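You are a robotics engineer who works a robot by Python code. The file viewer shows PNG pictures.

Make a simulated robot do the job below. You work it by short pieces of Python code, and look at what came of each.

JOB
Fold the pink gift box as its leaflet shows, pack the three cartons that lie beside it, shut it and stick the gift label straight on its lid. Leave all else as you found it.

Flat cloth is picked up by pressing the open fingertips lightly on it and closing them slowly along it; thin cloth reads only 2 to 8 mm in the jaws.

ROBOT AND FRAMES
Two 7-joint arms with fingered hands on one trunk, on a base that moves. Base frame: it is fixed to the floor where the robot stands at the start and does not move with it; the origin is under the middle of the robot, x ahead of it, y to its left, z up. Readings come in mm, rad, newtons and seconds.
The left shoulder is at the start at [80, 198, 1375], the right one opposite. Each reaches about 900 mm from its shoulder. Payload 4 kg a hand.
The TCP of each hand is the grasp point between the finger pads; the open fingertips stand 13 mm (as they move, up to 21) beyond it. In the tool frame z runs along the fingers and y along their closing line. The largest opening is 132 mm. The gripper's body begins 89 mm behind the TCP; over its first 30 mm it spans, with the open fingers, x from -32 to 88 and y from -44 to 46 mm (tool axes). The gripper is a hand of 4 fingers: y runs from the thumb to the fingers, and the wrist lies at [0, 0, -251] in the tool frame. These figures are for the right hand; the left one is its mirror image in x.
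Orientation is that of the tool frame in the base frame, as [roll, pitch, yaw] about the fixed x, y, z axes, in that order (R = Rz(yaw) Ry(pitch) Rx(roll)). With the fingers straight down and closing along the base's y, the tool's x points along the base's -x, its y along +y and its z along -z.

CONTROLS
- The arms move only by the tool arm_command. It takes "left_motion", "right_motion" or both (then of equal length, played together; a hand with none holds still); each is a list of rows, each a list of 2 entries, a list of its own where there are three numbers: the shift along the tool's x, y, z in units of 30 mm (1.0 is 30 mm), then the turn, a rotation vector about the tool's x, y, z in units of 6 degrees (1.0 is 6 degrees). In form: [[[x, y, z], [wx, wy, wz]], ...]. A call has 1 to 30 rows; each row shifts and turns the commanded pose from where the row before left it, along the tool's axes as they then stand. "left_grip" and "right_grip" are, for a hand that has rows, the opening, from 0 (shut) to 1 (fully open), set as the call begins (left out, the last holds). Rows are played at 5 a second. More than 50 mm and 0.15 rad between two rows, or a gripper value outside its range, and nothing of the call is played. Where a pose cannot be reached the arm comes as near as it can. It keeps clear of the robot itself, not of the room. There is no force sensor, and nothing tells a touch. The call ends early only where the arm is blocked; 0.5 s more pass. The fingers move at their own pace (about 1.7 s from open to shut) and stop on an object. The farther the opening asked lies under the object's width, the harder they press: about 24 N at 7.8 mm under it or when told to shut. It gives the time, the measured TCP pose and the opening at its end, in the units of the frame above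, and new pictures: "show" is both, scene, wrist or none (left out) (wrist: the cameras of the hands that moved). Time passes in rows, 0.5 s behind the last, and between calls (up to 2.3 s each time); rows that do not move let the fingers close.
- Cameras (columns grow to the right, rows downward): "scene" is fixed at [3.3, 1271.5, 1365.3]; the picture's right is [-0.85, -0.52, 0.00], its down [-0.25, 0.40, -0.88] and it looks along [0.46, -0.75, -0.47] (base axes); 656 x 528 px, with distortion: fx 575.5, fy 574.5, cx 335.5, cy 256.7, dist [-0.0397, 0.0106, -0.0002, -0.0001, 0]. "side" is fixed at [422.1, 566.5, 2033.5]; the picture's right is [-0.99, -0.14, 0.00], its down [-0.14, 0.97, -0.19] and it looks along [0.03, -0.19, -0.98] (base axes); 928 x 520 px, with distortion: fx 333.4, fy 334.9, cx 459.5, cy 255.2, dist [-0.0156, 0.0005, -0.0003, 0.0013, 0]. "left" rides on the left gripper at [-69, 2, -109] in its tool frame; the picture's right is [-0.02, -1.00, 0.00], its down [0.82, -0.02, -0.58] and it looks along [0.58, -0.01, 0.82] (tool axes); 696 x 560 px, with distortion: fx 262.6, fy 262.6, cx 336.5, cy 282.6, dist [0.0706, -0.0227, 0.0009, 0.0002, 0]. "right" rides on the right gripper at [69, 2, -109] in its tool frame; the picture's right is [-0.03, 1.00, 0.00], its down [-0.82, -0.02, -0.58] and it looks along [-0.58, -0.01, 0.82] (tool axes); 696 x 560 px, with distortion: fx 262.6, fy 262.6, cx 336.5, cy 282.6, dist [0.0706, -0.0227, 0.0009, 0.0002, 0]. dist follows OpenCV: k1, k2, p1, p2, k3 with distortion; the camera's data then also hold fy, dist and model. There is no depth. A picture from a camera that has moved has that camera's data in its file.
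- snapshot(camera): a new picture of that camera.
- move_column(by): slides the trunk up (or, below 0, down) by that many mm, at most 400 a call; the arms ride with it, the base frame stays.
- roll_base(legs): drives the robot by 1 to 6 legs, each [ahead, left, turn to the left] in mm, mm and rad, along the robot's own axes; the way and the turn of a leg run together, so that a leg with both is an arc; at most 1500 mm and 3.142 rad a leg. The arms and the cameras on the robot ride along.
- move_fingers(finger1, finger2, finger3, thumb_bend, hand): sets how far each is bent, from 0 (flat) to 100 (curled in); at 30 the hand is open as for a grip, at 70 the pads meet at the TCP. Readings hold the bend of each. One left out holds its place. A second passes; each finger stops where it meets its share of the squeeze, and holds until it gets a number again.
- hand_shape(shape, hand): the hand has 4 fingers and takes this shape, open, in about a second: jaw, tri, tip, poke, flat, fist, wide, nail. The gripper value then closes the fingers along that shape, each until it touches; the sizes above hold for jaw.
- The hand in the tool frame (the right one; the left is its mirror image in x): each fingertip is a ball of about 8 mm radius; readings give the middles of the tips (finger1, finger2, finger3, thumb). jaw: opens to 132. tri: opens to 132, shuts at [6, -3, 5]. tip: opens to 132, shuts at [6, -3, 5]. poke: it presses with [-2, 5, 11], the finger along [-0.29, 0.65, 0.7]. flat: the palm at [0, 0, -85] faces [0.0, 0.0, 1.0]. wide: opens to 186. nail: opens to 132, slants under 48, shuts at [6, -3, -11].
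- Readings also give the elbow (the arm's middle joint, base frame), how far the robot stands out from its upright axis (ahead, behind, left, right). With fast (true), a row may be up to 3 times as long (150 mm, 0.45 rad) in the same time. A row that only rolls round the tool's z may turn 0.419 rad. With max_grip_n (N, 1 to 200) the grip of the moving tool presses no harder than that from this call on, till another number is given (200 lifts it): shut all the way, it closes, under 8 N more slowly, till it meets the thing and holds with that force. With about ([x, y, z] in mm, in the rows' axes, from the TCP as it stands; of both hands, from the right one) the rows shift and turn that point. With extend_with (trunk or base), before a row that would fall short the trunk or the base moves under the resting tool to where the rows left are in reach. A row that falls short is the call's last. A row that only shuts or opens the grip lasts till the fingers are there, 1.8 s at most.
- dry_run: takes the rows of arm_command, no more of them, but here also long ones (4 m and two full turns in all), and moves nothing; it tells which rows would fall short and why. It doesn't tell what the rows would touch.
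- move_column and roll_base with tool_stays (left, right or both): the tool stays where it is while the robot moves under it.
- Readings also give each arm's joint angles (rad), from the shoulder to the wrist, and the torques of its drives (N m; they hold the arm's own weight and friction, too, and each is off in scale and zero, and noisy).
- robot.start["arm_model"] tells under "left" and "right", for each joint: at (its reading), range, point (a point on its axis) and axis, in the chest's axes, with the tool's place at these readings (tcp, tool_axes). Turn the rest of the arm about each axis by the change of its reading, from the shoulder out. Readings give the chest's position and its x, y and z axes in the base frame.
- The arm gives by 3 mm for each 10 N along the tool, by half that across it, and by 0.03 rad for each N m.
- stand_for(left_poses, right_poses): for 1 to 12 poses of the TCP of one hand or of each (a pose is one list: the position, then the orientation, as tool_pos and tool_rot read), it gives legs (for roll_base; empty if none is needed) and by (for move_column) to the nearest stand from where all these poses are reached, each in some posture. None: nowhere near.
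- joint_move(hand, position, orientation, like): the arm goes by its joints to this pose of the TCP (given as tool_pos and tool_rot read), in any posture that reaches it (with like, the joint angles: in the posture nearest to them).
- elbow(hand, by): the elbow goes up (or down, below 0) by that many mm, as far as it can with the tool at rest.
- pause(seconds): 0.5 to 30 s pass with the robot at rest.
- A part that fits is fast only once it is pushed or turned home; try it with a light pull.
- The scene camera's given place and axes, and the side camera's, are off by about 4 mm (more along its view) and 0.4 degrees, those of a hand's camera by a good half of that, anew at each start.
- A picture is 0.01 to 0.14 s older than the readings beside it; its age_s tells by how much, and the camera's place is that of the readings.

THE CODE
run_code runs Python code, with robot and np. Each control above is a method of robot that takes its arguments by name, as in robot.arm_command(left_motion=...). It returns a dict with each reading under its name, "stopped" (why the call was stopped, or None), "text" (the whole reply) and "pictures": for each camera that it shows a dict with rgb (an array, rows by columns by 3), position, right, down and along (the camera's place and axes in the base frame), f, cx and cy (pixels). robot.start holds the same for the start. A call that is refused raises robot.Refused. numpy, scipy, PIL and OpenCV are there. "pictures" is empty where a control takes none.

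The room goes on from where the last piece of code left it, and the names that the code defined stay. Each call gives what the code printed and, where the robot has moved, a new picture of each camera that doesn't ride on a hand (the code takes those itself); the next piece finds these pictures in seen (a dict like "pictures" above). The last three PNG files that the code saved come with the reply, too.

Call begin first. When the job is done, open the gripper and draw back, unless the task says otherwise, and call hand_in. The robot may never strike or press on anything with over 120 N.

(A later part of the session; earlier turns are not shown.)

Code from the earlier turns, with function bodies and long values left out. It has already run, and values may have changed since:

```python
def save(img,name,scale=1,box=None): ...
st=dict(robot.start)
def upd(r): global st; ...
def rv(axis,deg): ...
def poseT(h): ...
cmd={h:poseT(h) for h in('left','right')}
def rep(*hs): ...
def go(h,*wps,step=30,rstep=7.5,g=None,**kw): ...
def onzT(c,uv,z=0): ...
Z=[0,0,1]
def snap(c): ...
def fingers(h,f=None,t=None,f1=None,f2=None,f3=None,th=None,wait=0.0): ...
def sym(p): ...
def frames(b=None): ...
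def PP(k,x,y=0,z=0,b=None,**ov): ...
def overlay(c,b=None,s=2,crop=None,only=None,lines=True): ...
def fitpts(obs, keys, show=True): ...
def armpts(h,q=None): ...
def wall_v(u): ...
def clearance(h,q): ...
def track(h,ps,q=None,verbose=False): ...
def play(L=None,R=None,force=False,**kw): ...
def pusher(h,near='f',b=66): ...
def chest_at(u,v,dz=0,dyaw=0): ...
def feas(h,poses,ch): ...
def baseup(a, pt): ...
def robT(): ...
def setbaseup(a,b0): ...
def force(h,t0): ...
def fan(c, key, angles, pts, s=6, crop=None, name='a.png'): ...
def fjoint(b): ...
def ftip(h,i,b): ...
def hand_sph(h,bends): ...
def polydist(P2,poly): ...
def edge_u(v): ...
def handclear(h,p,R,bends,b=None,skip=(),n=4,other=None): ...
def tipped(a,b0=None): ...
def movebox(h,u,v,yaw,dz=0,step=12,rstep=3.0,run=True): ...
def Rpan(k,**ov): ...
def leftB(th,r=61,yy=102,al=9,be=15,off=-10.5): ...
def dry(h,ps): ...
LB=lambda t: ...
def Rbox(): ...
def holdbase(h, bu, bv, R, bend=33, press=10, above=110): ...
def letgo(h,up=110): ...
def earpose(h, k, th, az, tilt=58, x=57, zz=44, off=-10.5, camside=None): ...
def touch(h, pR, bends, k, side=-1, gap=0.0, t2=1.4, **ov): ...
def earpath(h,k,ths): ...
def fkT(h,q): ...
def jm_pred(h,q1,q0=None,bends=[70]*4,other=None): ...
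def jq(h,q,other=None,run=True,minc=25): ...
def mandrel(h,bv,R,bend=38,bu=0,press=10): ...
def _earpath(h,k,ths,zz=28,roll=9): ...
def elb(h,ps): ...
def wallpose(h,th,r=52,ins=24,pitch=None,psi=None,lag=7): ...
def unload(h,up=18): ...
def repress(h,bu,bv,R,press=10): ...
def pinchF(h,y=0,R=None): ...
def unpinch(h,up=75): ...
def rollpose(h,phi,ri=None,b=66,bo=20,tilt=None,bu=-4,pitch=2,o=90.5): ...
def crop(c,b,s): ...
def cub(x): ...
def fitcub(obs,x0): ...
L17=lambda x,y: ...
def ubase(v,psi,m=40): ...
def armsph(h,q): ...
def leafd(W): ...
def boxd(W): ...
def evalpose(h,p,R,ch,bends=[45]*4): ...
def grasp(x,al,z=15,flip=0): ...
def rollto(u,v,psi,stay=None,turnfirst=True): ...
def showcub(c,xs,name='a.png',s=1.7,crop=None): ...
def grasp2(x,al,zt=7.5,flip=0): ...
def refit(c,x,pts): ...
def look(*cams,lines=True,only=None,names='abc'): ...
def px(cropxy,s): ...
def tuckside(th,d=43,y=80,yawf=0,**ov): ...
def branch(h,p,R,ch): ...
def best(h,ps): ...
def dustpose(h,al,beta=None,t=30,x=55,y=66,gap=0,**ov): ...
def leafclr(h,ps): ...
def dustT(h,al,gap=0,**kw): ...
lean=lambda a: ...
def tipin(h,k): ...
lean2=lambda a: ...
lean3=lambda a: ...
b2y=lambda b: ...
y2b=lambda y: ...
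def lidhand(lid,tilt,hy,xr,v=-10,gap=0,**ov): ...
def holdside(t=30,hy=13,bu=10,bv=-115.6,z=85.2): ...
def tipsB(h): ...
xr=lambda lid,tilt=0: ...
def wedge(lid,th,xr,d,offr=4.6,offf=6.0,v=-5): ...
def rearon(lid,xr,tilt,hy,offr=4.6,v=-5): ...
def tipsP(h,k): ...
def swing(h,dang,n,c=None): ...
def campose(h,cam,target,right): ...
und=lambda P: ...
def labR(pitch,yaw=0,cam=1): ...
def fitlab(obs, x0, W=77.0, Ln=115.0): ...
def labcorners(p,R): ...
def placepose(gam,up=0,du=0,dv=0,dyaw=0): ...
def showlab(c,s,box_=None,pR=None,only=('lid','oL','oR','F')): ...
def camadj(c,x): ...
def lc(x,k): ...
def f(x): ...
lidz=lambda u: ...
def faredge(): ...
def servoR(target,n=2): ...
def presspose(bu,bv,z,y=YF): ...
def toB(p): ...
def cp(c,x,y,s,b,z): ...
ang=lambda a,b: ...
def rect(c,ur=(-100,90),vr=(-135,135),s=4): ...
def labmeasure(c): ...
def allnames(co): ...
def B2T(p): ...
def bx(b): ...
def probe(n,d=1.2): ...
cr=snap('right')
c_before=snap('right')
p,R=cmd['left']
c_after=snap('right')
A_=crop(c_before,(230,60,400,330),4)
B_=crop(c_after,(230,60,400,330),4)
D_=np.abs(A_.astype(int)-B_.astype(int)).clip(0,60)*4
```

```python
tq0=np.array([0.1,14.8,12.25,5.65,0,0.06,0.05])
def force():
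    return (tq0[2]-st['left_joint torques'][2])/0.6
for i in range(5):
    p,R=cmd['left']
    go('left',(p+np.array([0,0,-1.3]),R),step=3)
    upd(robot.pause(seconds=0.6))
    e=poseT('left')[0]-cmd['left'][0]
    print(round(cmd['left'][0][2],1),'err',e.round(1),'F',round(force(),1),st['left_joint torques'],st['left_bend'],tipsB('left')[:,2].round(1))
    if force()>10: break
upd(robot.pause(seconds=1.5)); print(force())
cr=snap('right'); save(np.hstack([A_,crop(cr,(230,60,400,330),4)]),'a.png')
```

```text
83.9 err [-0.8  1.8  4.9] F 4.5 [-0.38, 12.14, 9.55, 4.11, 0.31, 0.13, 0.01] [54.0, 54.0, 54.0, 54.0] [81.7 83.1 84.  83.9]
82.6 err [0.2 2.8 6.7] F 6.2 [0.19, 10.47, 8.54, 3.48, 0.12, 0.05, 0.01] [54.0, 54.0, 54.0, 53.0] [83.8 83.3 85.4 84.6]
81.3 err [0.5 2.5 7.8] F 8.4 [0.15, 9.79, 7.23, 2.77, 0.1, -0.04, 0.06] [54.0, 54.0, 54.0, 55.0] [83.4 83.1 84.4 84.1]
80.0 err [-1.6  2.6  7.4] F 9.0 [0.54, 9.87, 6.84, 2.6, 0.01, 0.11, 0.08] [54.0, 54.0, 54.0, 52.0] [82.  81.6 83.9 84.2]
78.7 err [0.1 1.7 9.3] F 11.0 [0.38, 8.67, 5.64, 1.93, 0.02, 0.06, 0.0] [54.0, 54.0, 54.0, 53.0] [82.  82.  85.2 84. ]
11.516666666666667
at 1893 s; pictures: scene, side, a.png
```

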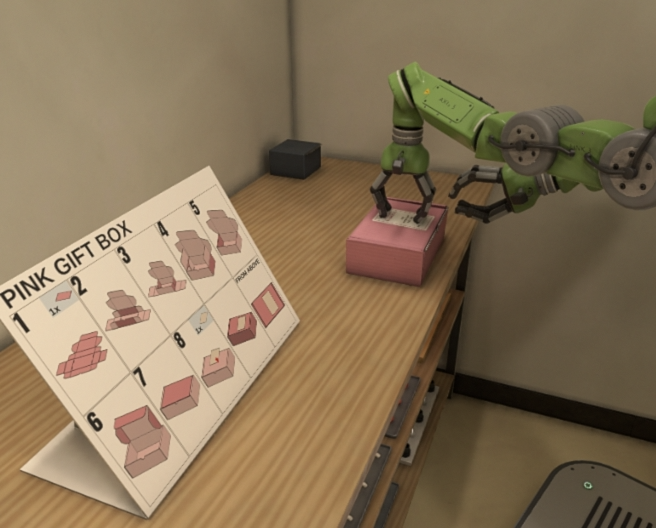

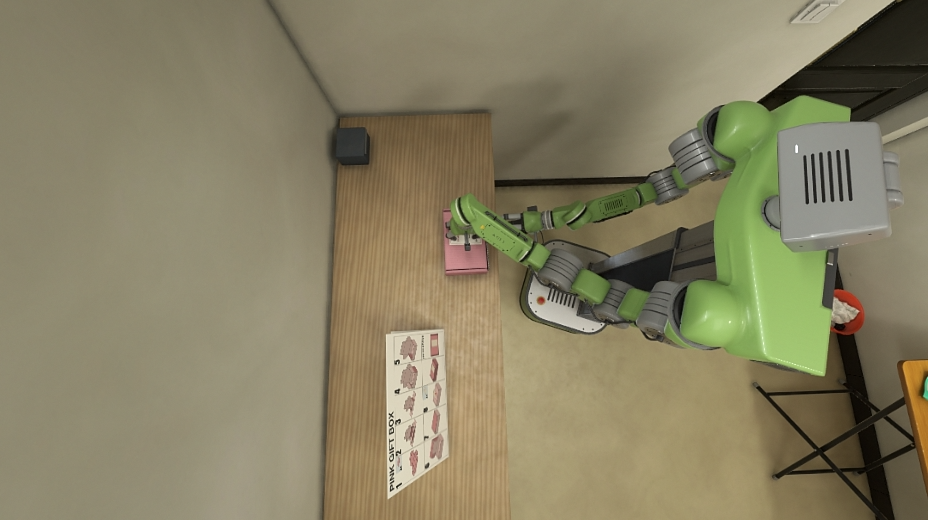

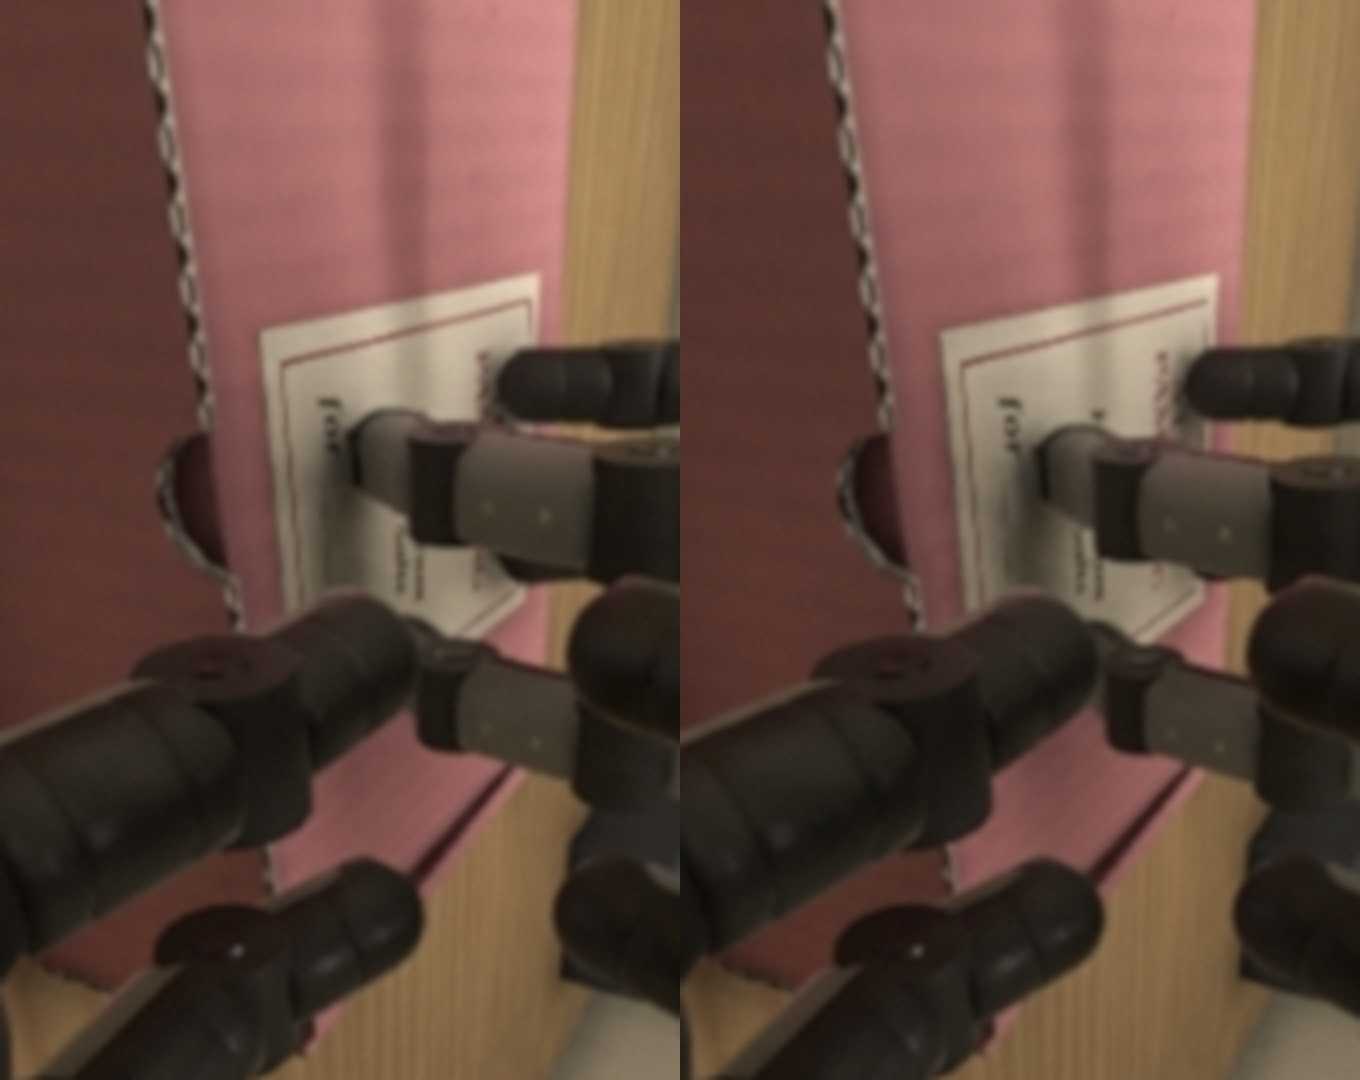

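```python
Rl=rv(Z,-3.3)@cmd['left'][1]
def lift(z=98):
    p,R=cmd['left']; go('left',(np.array([p[0],p[1],z]),R),step=5)
def pressat(dv,bend):
    lift()
    fingers('left',f1=bend,f2=bend,f3=bend,th=bend)
    t=bx([-7.6,-18.2+dv,98])-np.array([-1.3,2.5,0])
    go('left',(t,Rl),step=8)
    go('left',(np.array([t[0],t[1],88]),Rl),step=4)
    go('left',(np.array([t[0],t[1],79]),Rl),step=2)
    upd(robot.pause(seconds=1.5))
    print(dv,bend,'F',round(force(),1),tipsB('left').round(0).tolist())
pressat(10,46); pressat(-10,46); pressat(0,65)
lift()
p,R=cmd['left']
go('left',(np.array([-62,110,200]),Rl),step=20)
fingers('left',f1=30,f2=30,f3=30,th=30); upd(robot.pause(seconds=0.8))
rep()
cl=snap('left')
im,us,vs,r=labmeasure(cl); print(r)
save(im,'a.png'); save(cl['rgb'],'b.png',2)
```

```text
10 46 F 10.3 [[-54.0, 10.0, 82.0], [-55.0, -25.0, 83.0], [39.0, -27.0, 85.0], [40.0, 10.0, 85.0]]
-10 46 F 9.4 [[-56.0, -9.0, 81.0], [-56.0, -44.0, 82.0], [40.0, -48.0, 84.0], [40.0, -10.0, 84.0]]
0 65 F 11.5 [[-24.0, -1.0, 82.0], [-23.0, -37.0, 82.0], [10.0, -38.0, 82.0], [10.0, -2.0, 84.0]]
left p [-63.6 112.4 201.2] err [-1.6  2.4  1.2] [-0.1  0.1 -0. ] q [-0.27  0.43  1.23  0.26  0.97 -2.48 -1.59] w 131.2 [31.0, 31.0, 30.0, 31.0]
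right p [-180.5  111.1  126. ] err [-3.   0.5  1.1] [-0.3  0.1  0.2] q [-0.62 -1.    1.19  1.48 -0.25 -0.7   0.65] w 17.4 [60.0, 60.0, 70.0, 70.0]
((-8.280872344970703, -18.71717071533203), (76.92059326171875, 115.22407531738281), 88.24659729003906)
at 1919 s; pictures: scene, side, a.png, b.png
```

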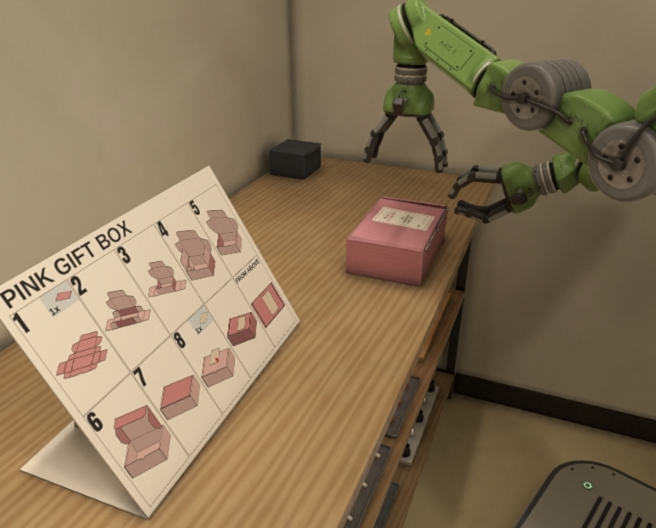

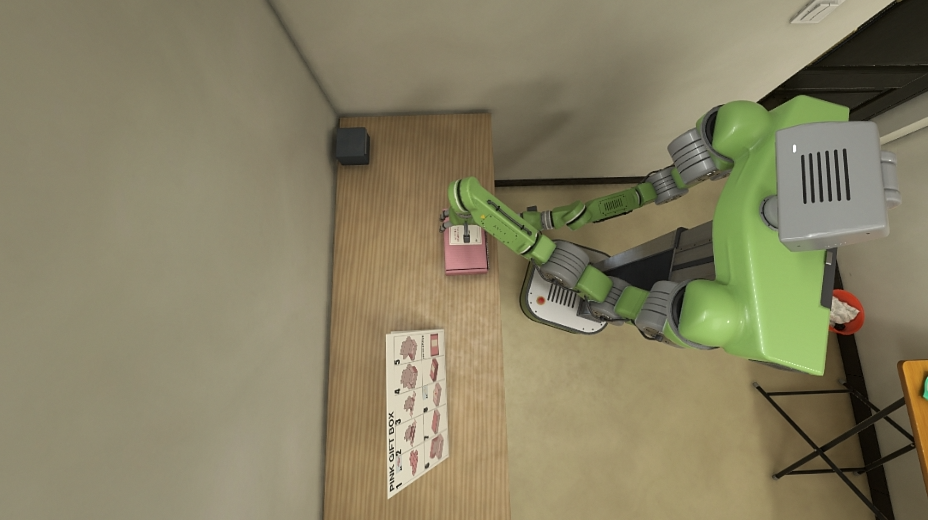

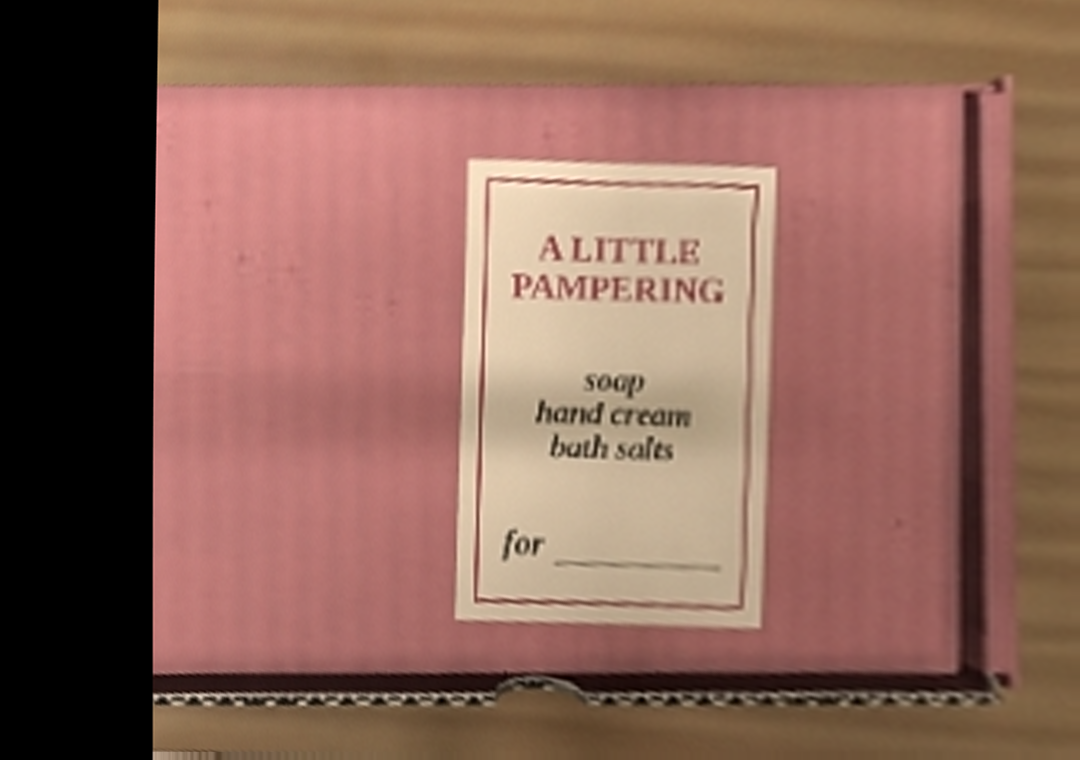

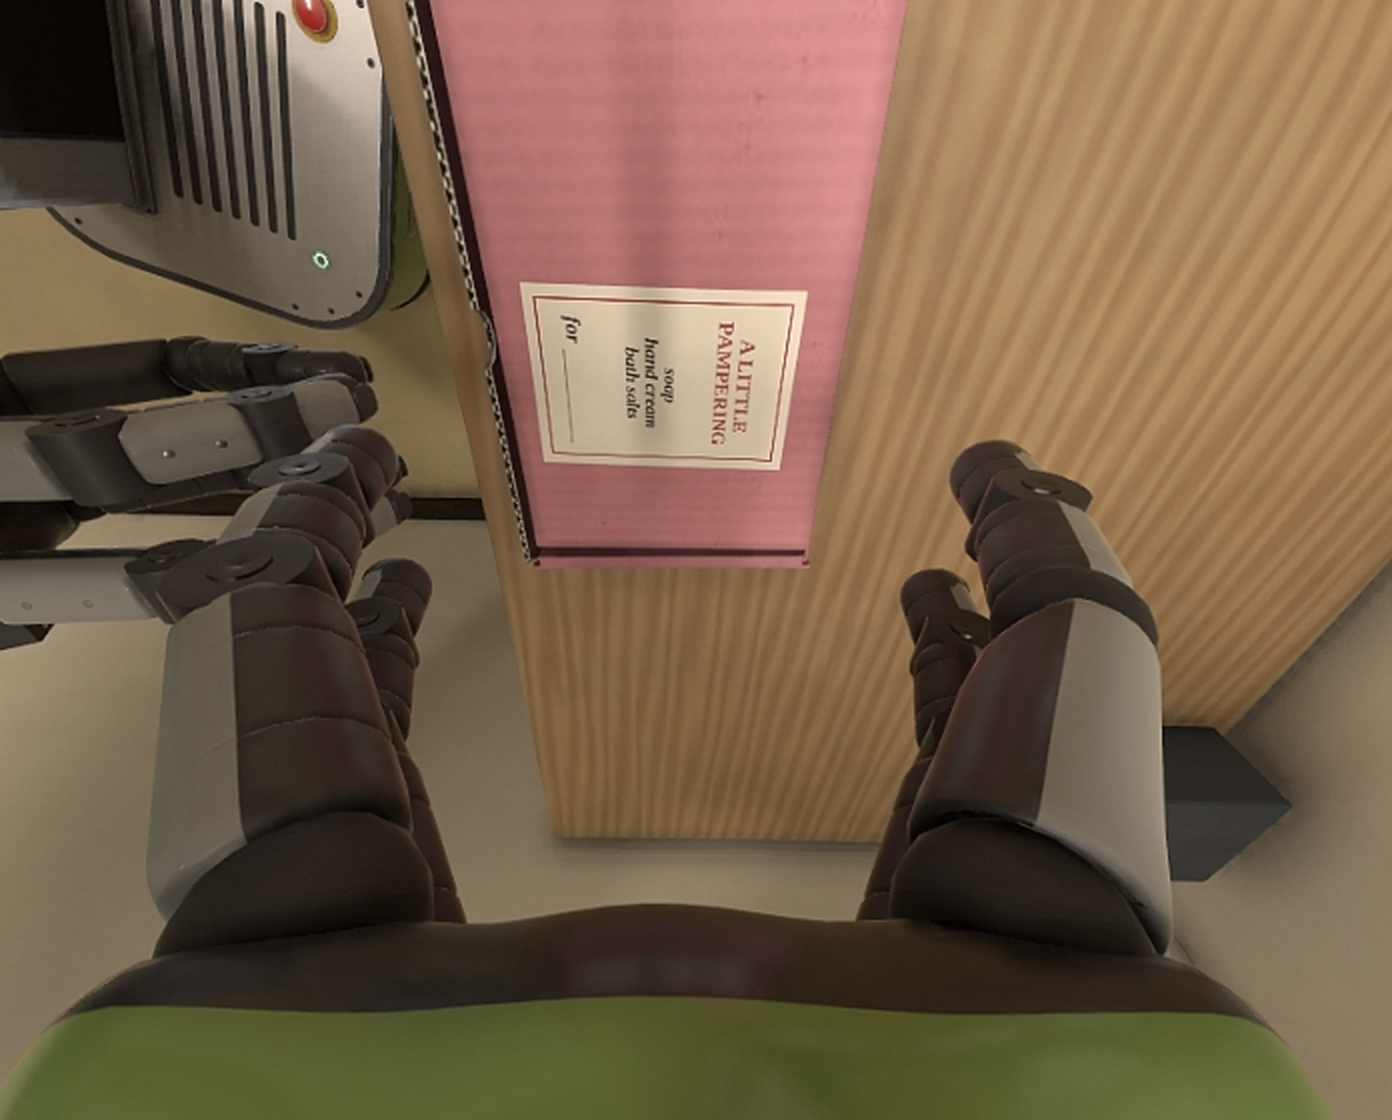

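```python
go('left',(np.array([-50,150,235]),Rl),(np.array([-45,230,250]),Rl),step=20)
upd(robot.pause(seconds=0.5)); rep()
cl=snap('left'); save(crop(cl,(180,60,500,400),3.5),'a.png')
sd_=snap('side')
print('bin',onzT(sd_,(845,310),-550).round(0),'table leg',onzT(sd_,(757,385),-802).round(0),onzT(sd_,(775,478),-802).round(0))
print(st['stands out'], robT())
```

```text
left p [-47.1 233.4 251.1] err [-2.1  3.4  1.1] [-0.2  0.1 -0. ] q [-0.04  0.28  1.56  0.19  1.19 -2.74 -1.59] w 133.6 [29.0, 30.0, 30.0, 30.0]
right p [-180.4  111.6  126. ] err [-2.9  1.   1.1] [-0.3  0.1  0.2] q [-0.61 -1.    1.21  1.48 -0.25 -0.7   0.65] w 17.4 [60.0, 60.0, 70.0, 70.0]
bin [-2092.   481.  -550.] table leg [-1742.   885.  -802.] [-1741.  1380.  -802.]
[657.0, 275.0, 275.0, 360.0] (array([-642.6,  268.7]), np.float64(-20.5), -88.79999999999995)
at 1922 s; pictures: scene, side, a.png
```

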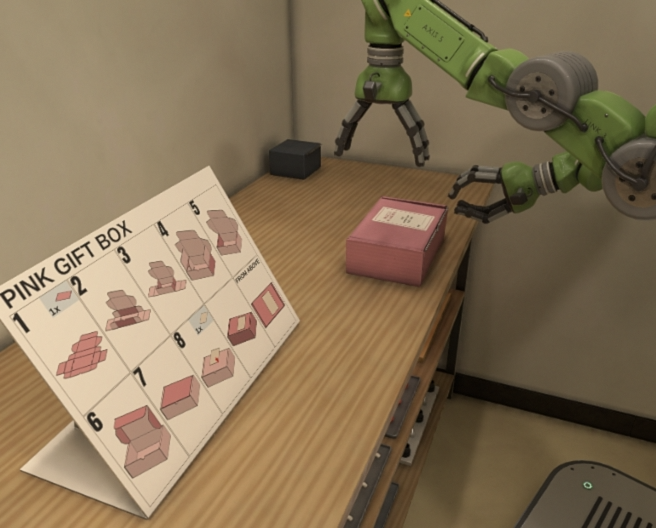

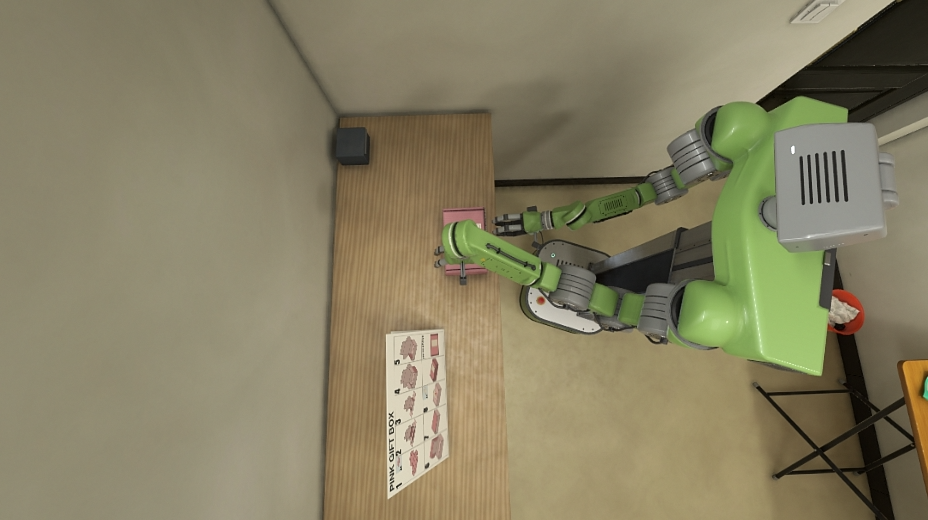

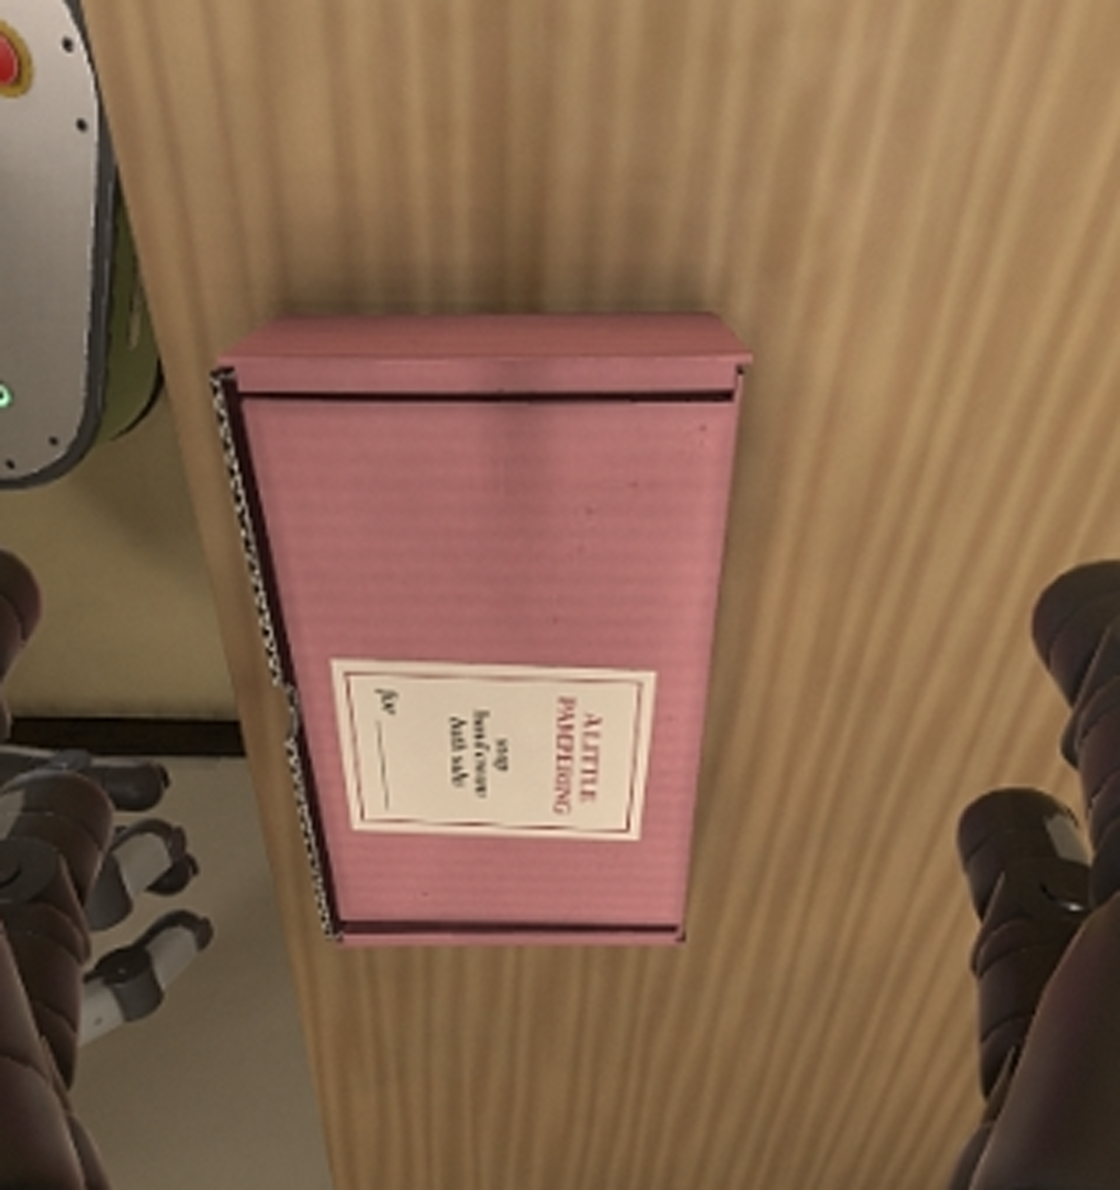

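```python
r_=robot.roll_base(legs=[[-250,0,0]]); upd(r_); print(r_['stopped'])
r_=robot.arm_command(left_motion=[[[0,0,0],[0,0,0]]]*3,right_motion=[[[0,0,0],[0,0,0]]]*3,left_grip=1.0,right_grip=1.0); upd(r_); print(r_['stopped'])
upd(robot.pause(seconds=8))
print(poseT('left')[0].round(0),poseT('right')[0].round(0),st['left_width'],st['right_width'])
sc_=snap('scene'); sd_=snap('side')
save(crop(sc_,(250,120,500,310),5),'a.png'); save(crop(sd_,(320,100,530,300),5),'b.png')
s0=robot.start['pictures']
if 'side' in s0:
    save(np.hstack([s0['side']['rgb'][80:520,300:560],sd_['rgb'][80:520,300:560]]),'c.png',2.5)
```

```text
None
None
[-284.  319.  249.] [-418.  199.  125.] 131.1 131.4
at 1934 s; pictures: scene, side, a.png, b.png, c.png
```

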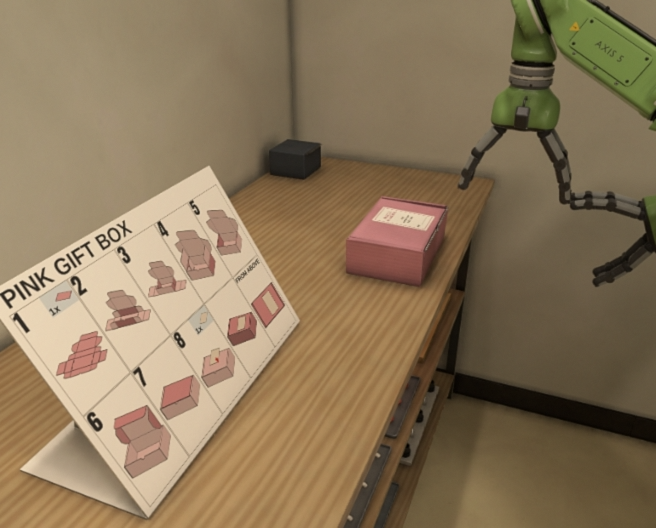

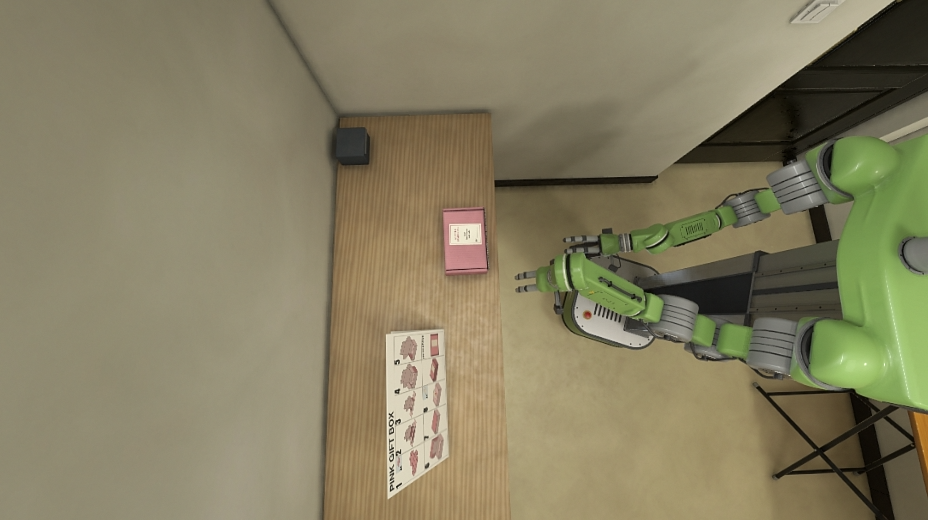

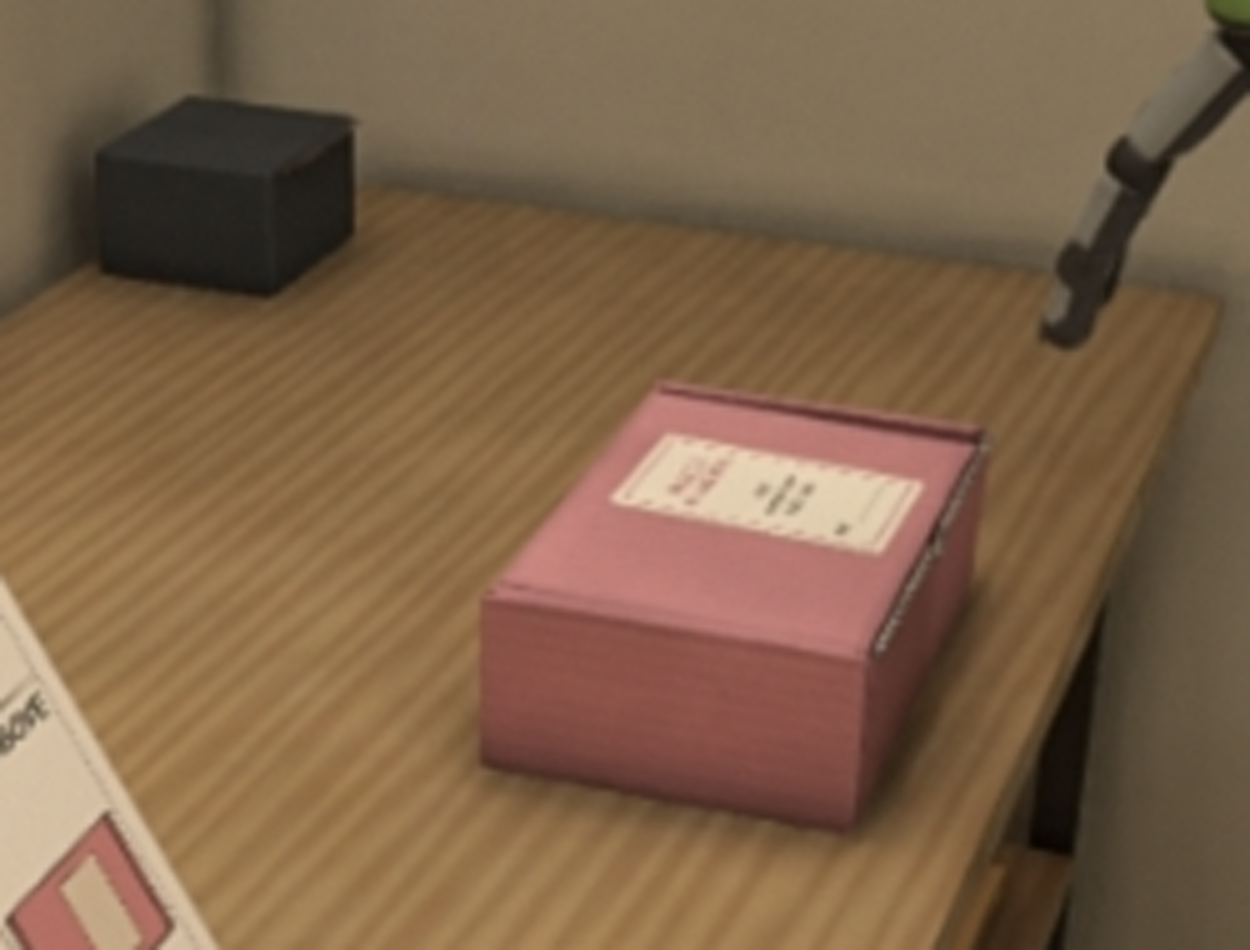

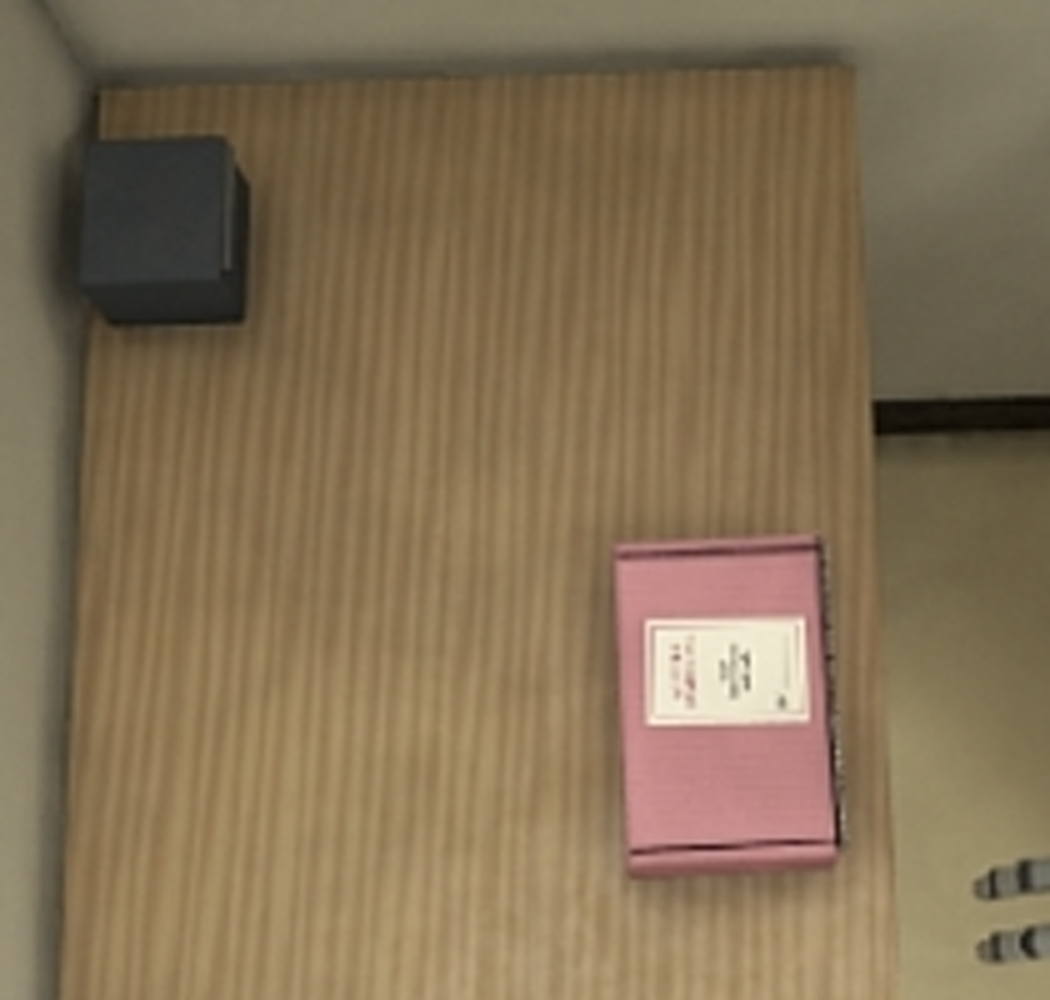

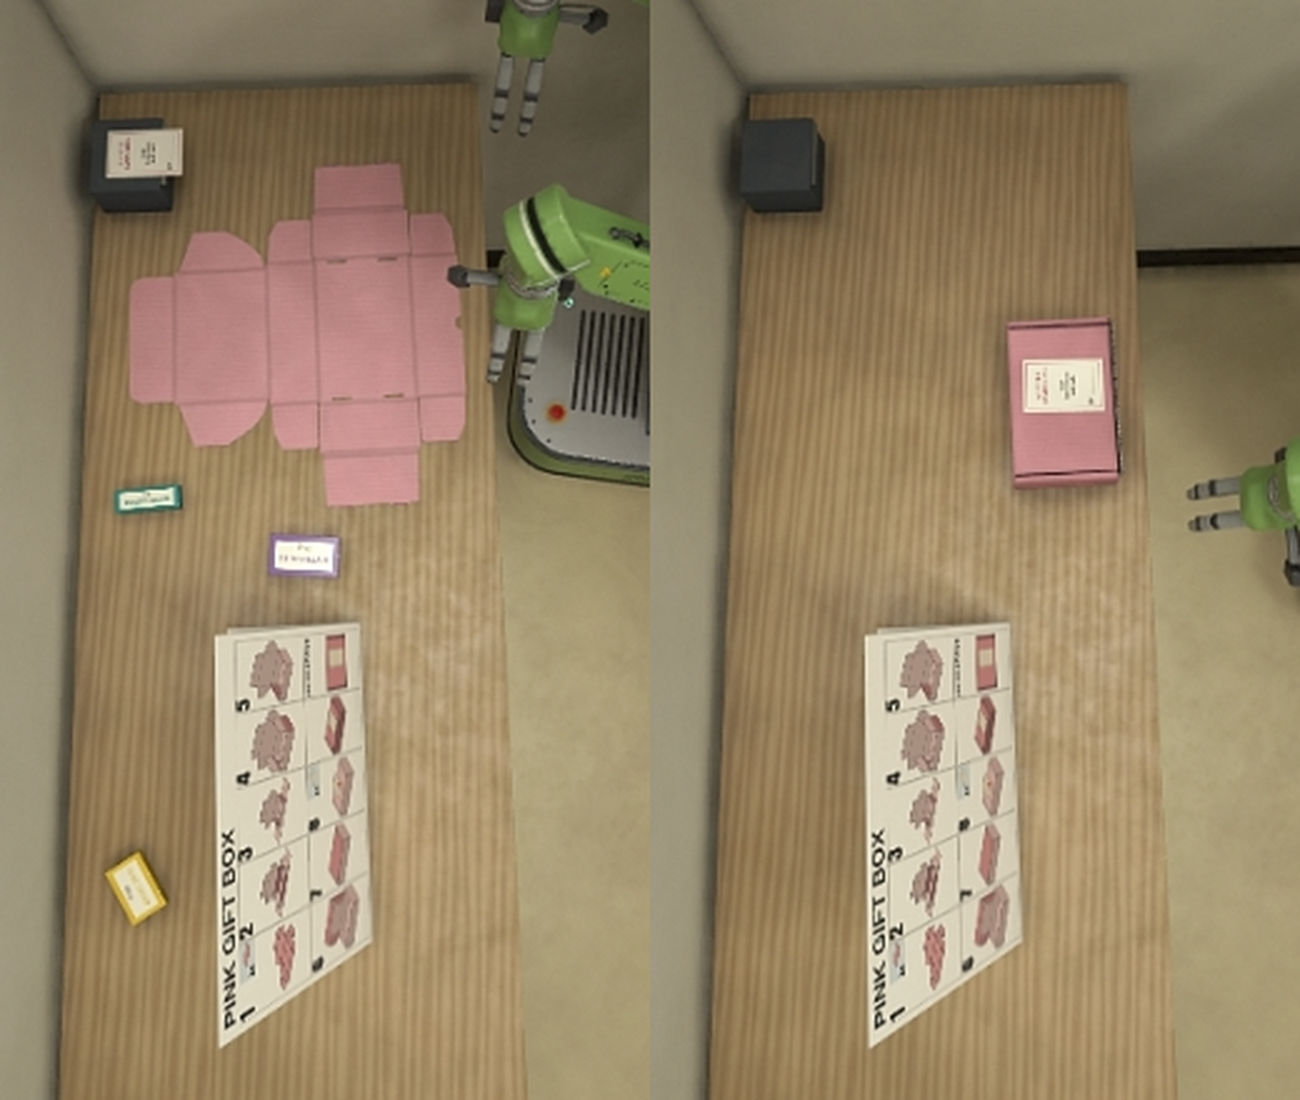

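Request:
hand_in()

```text
Handed in.
```

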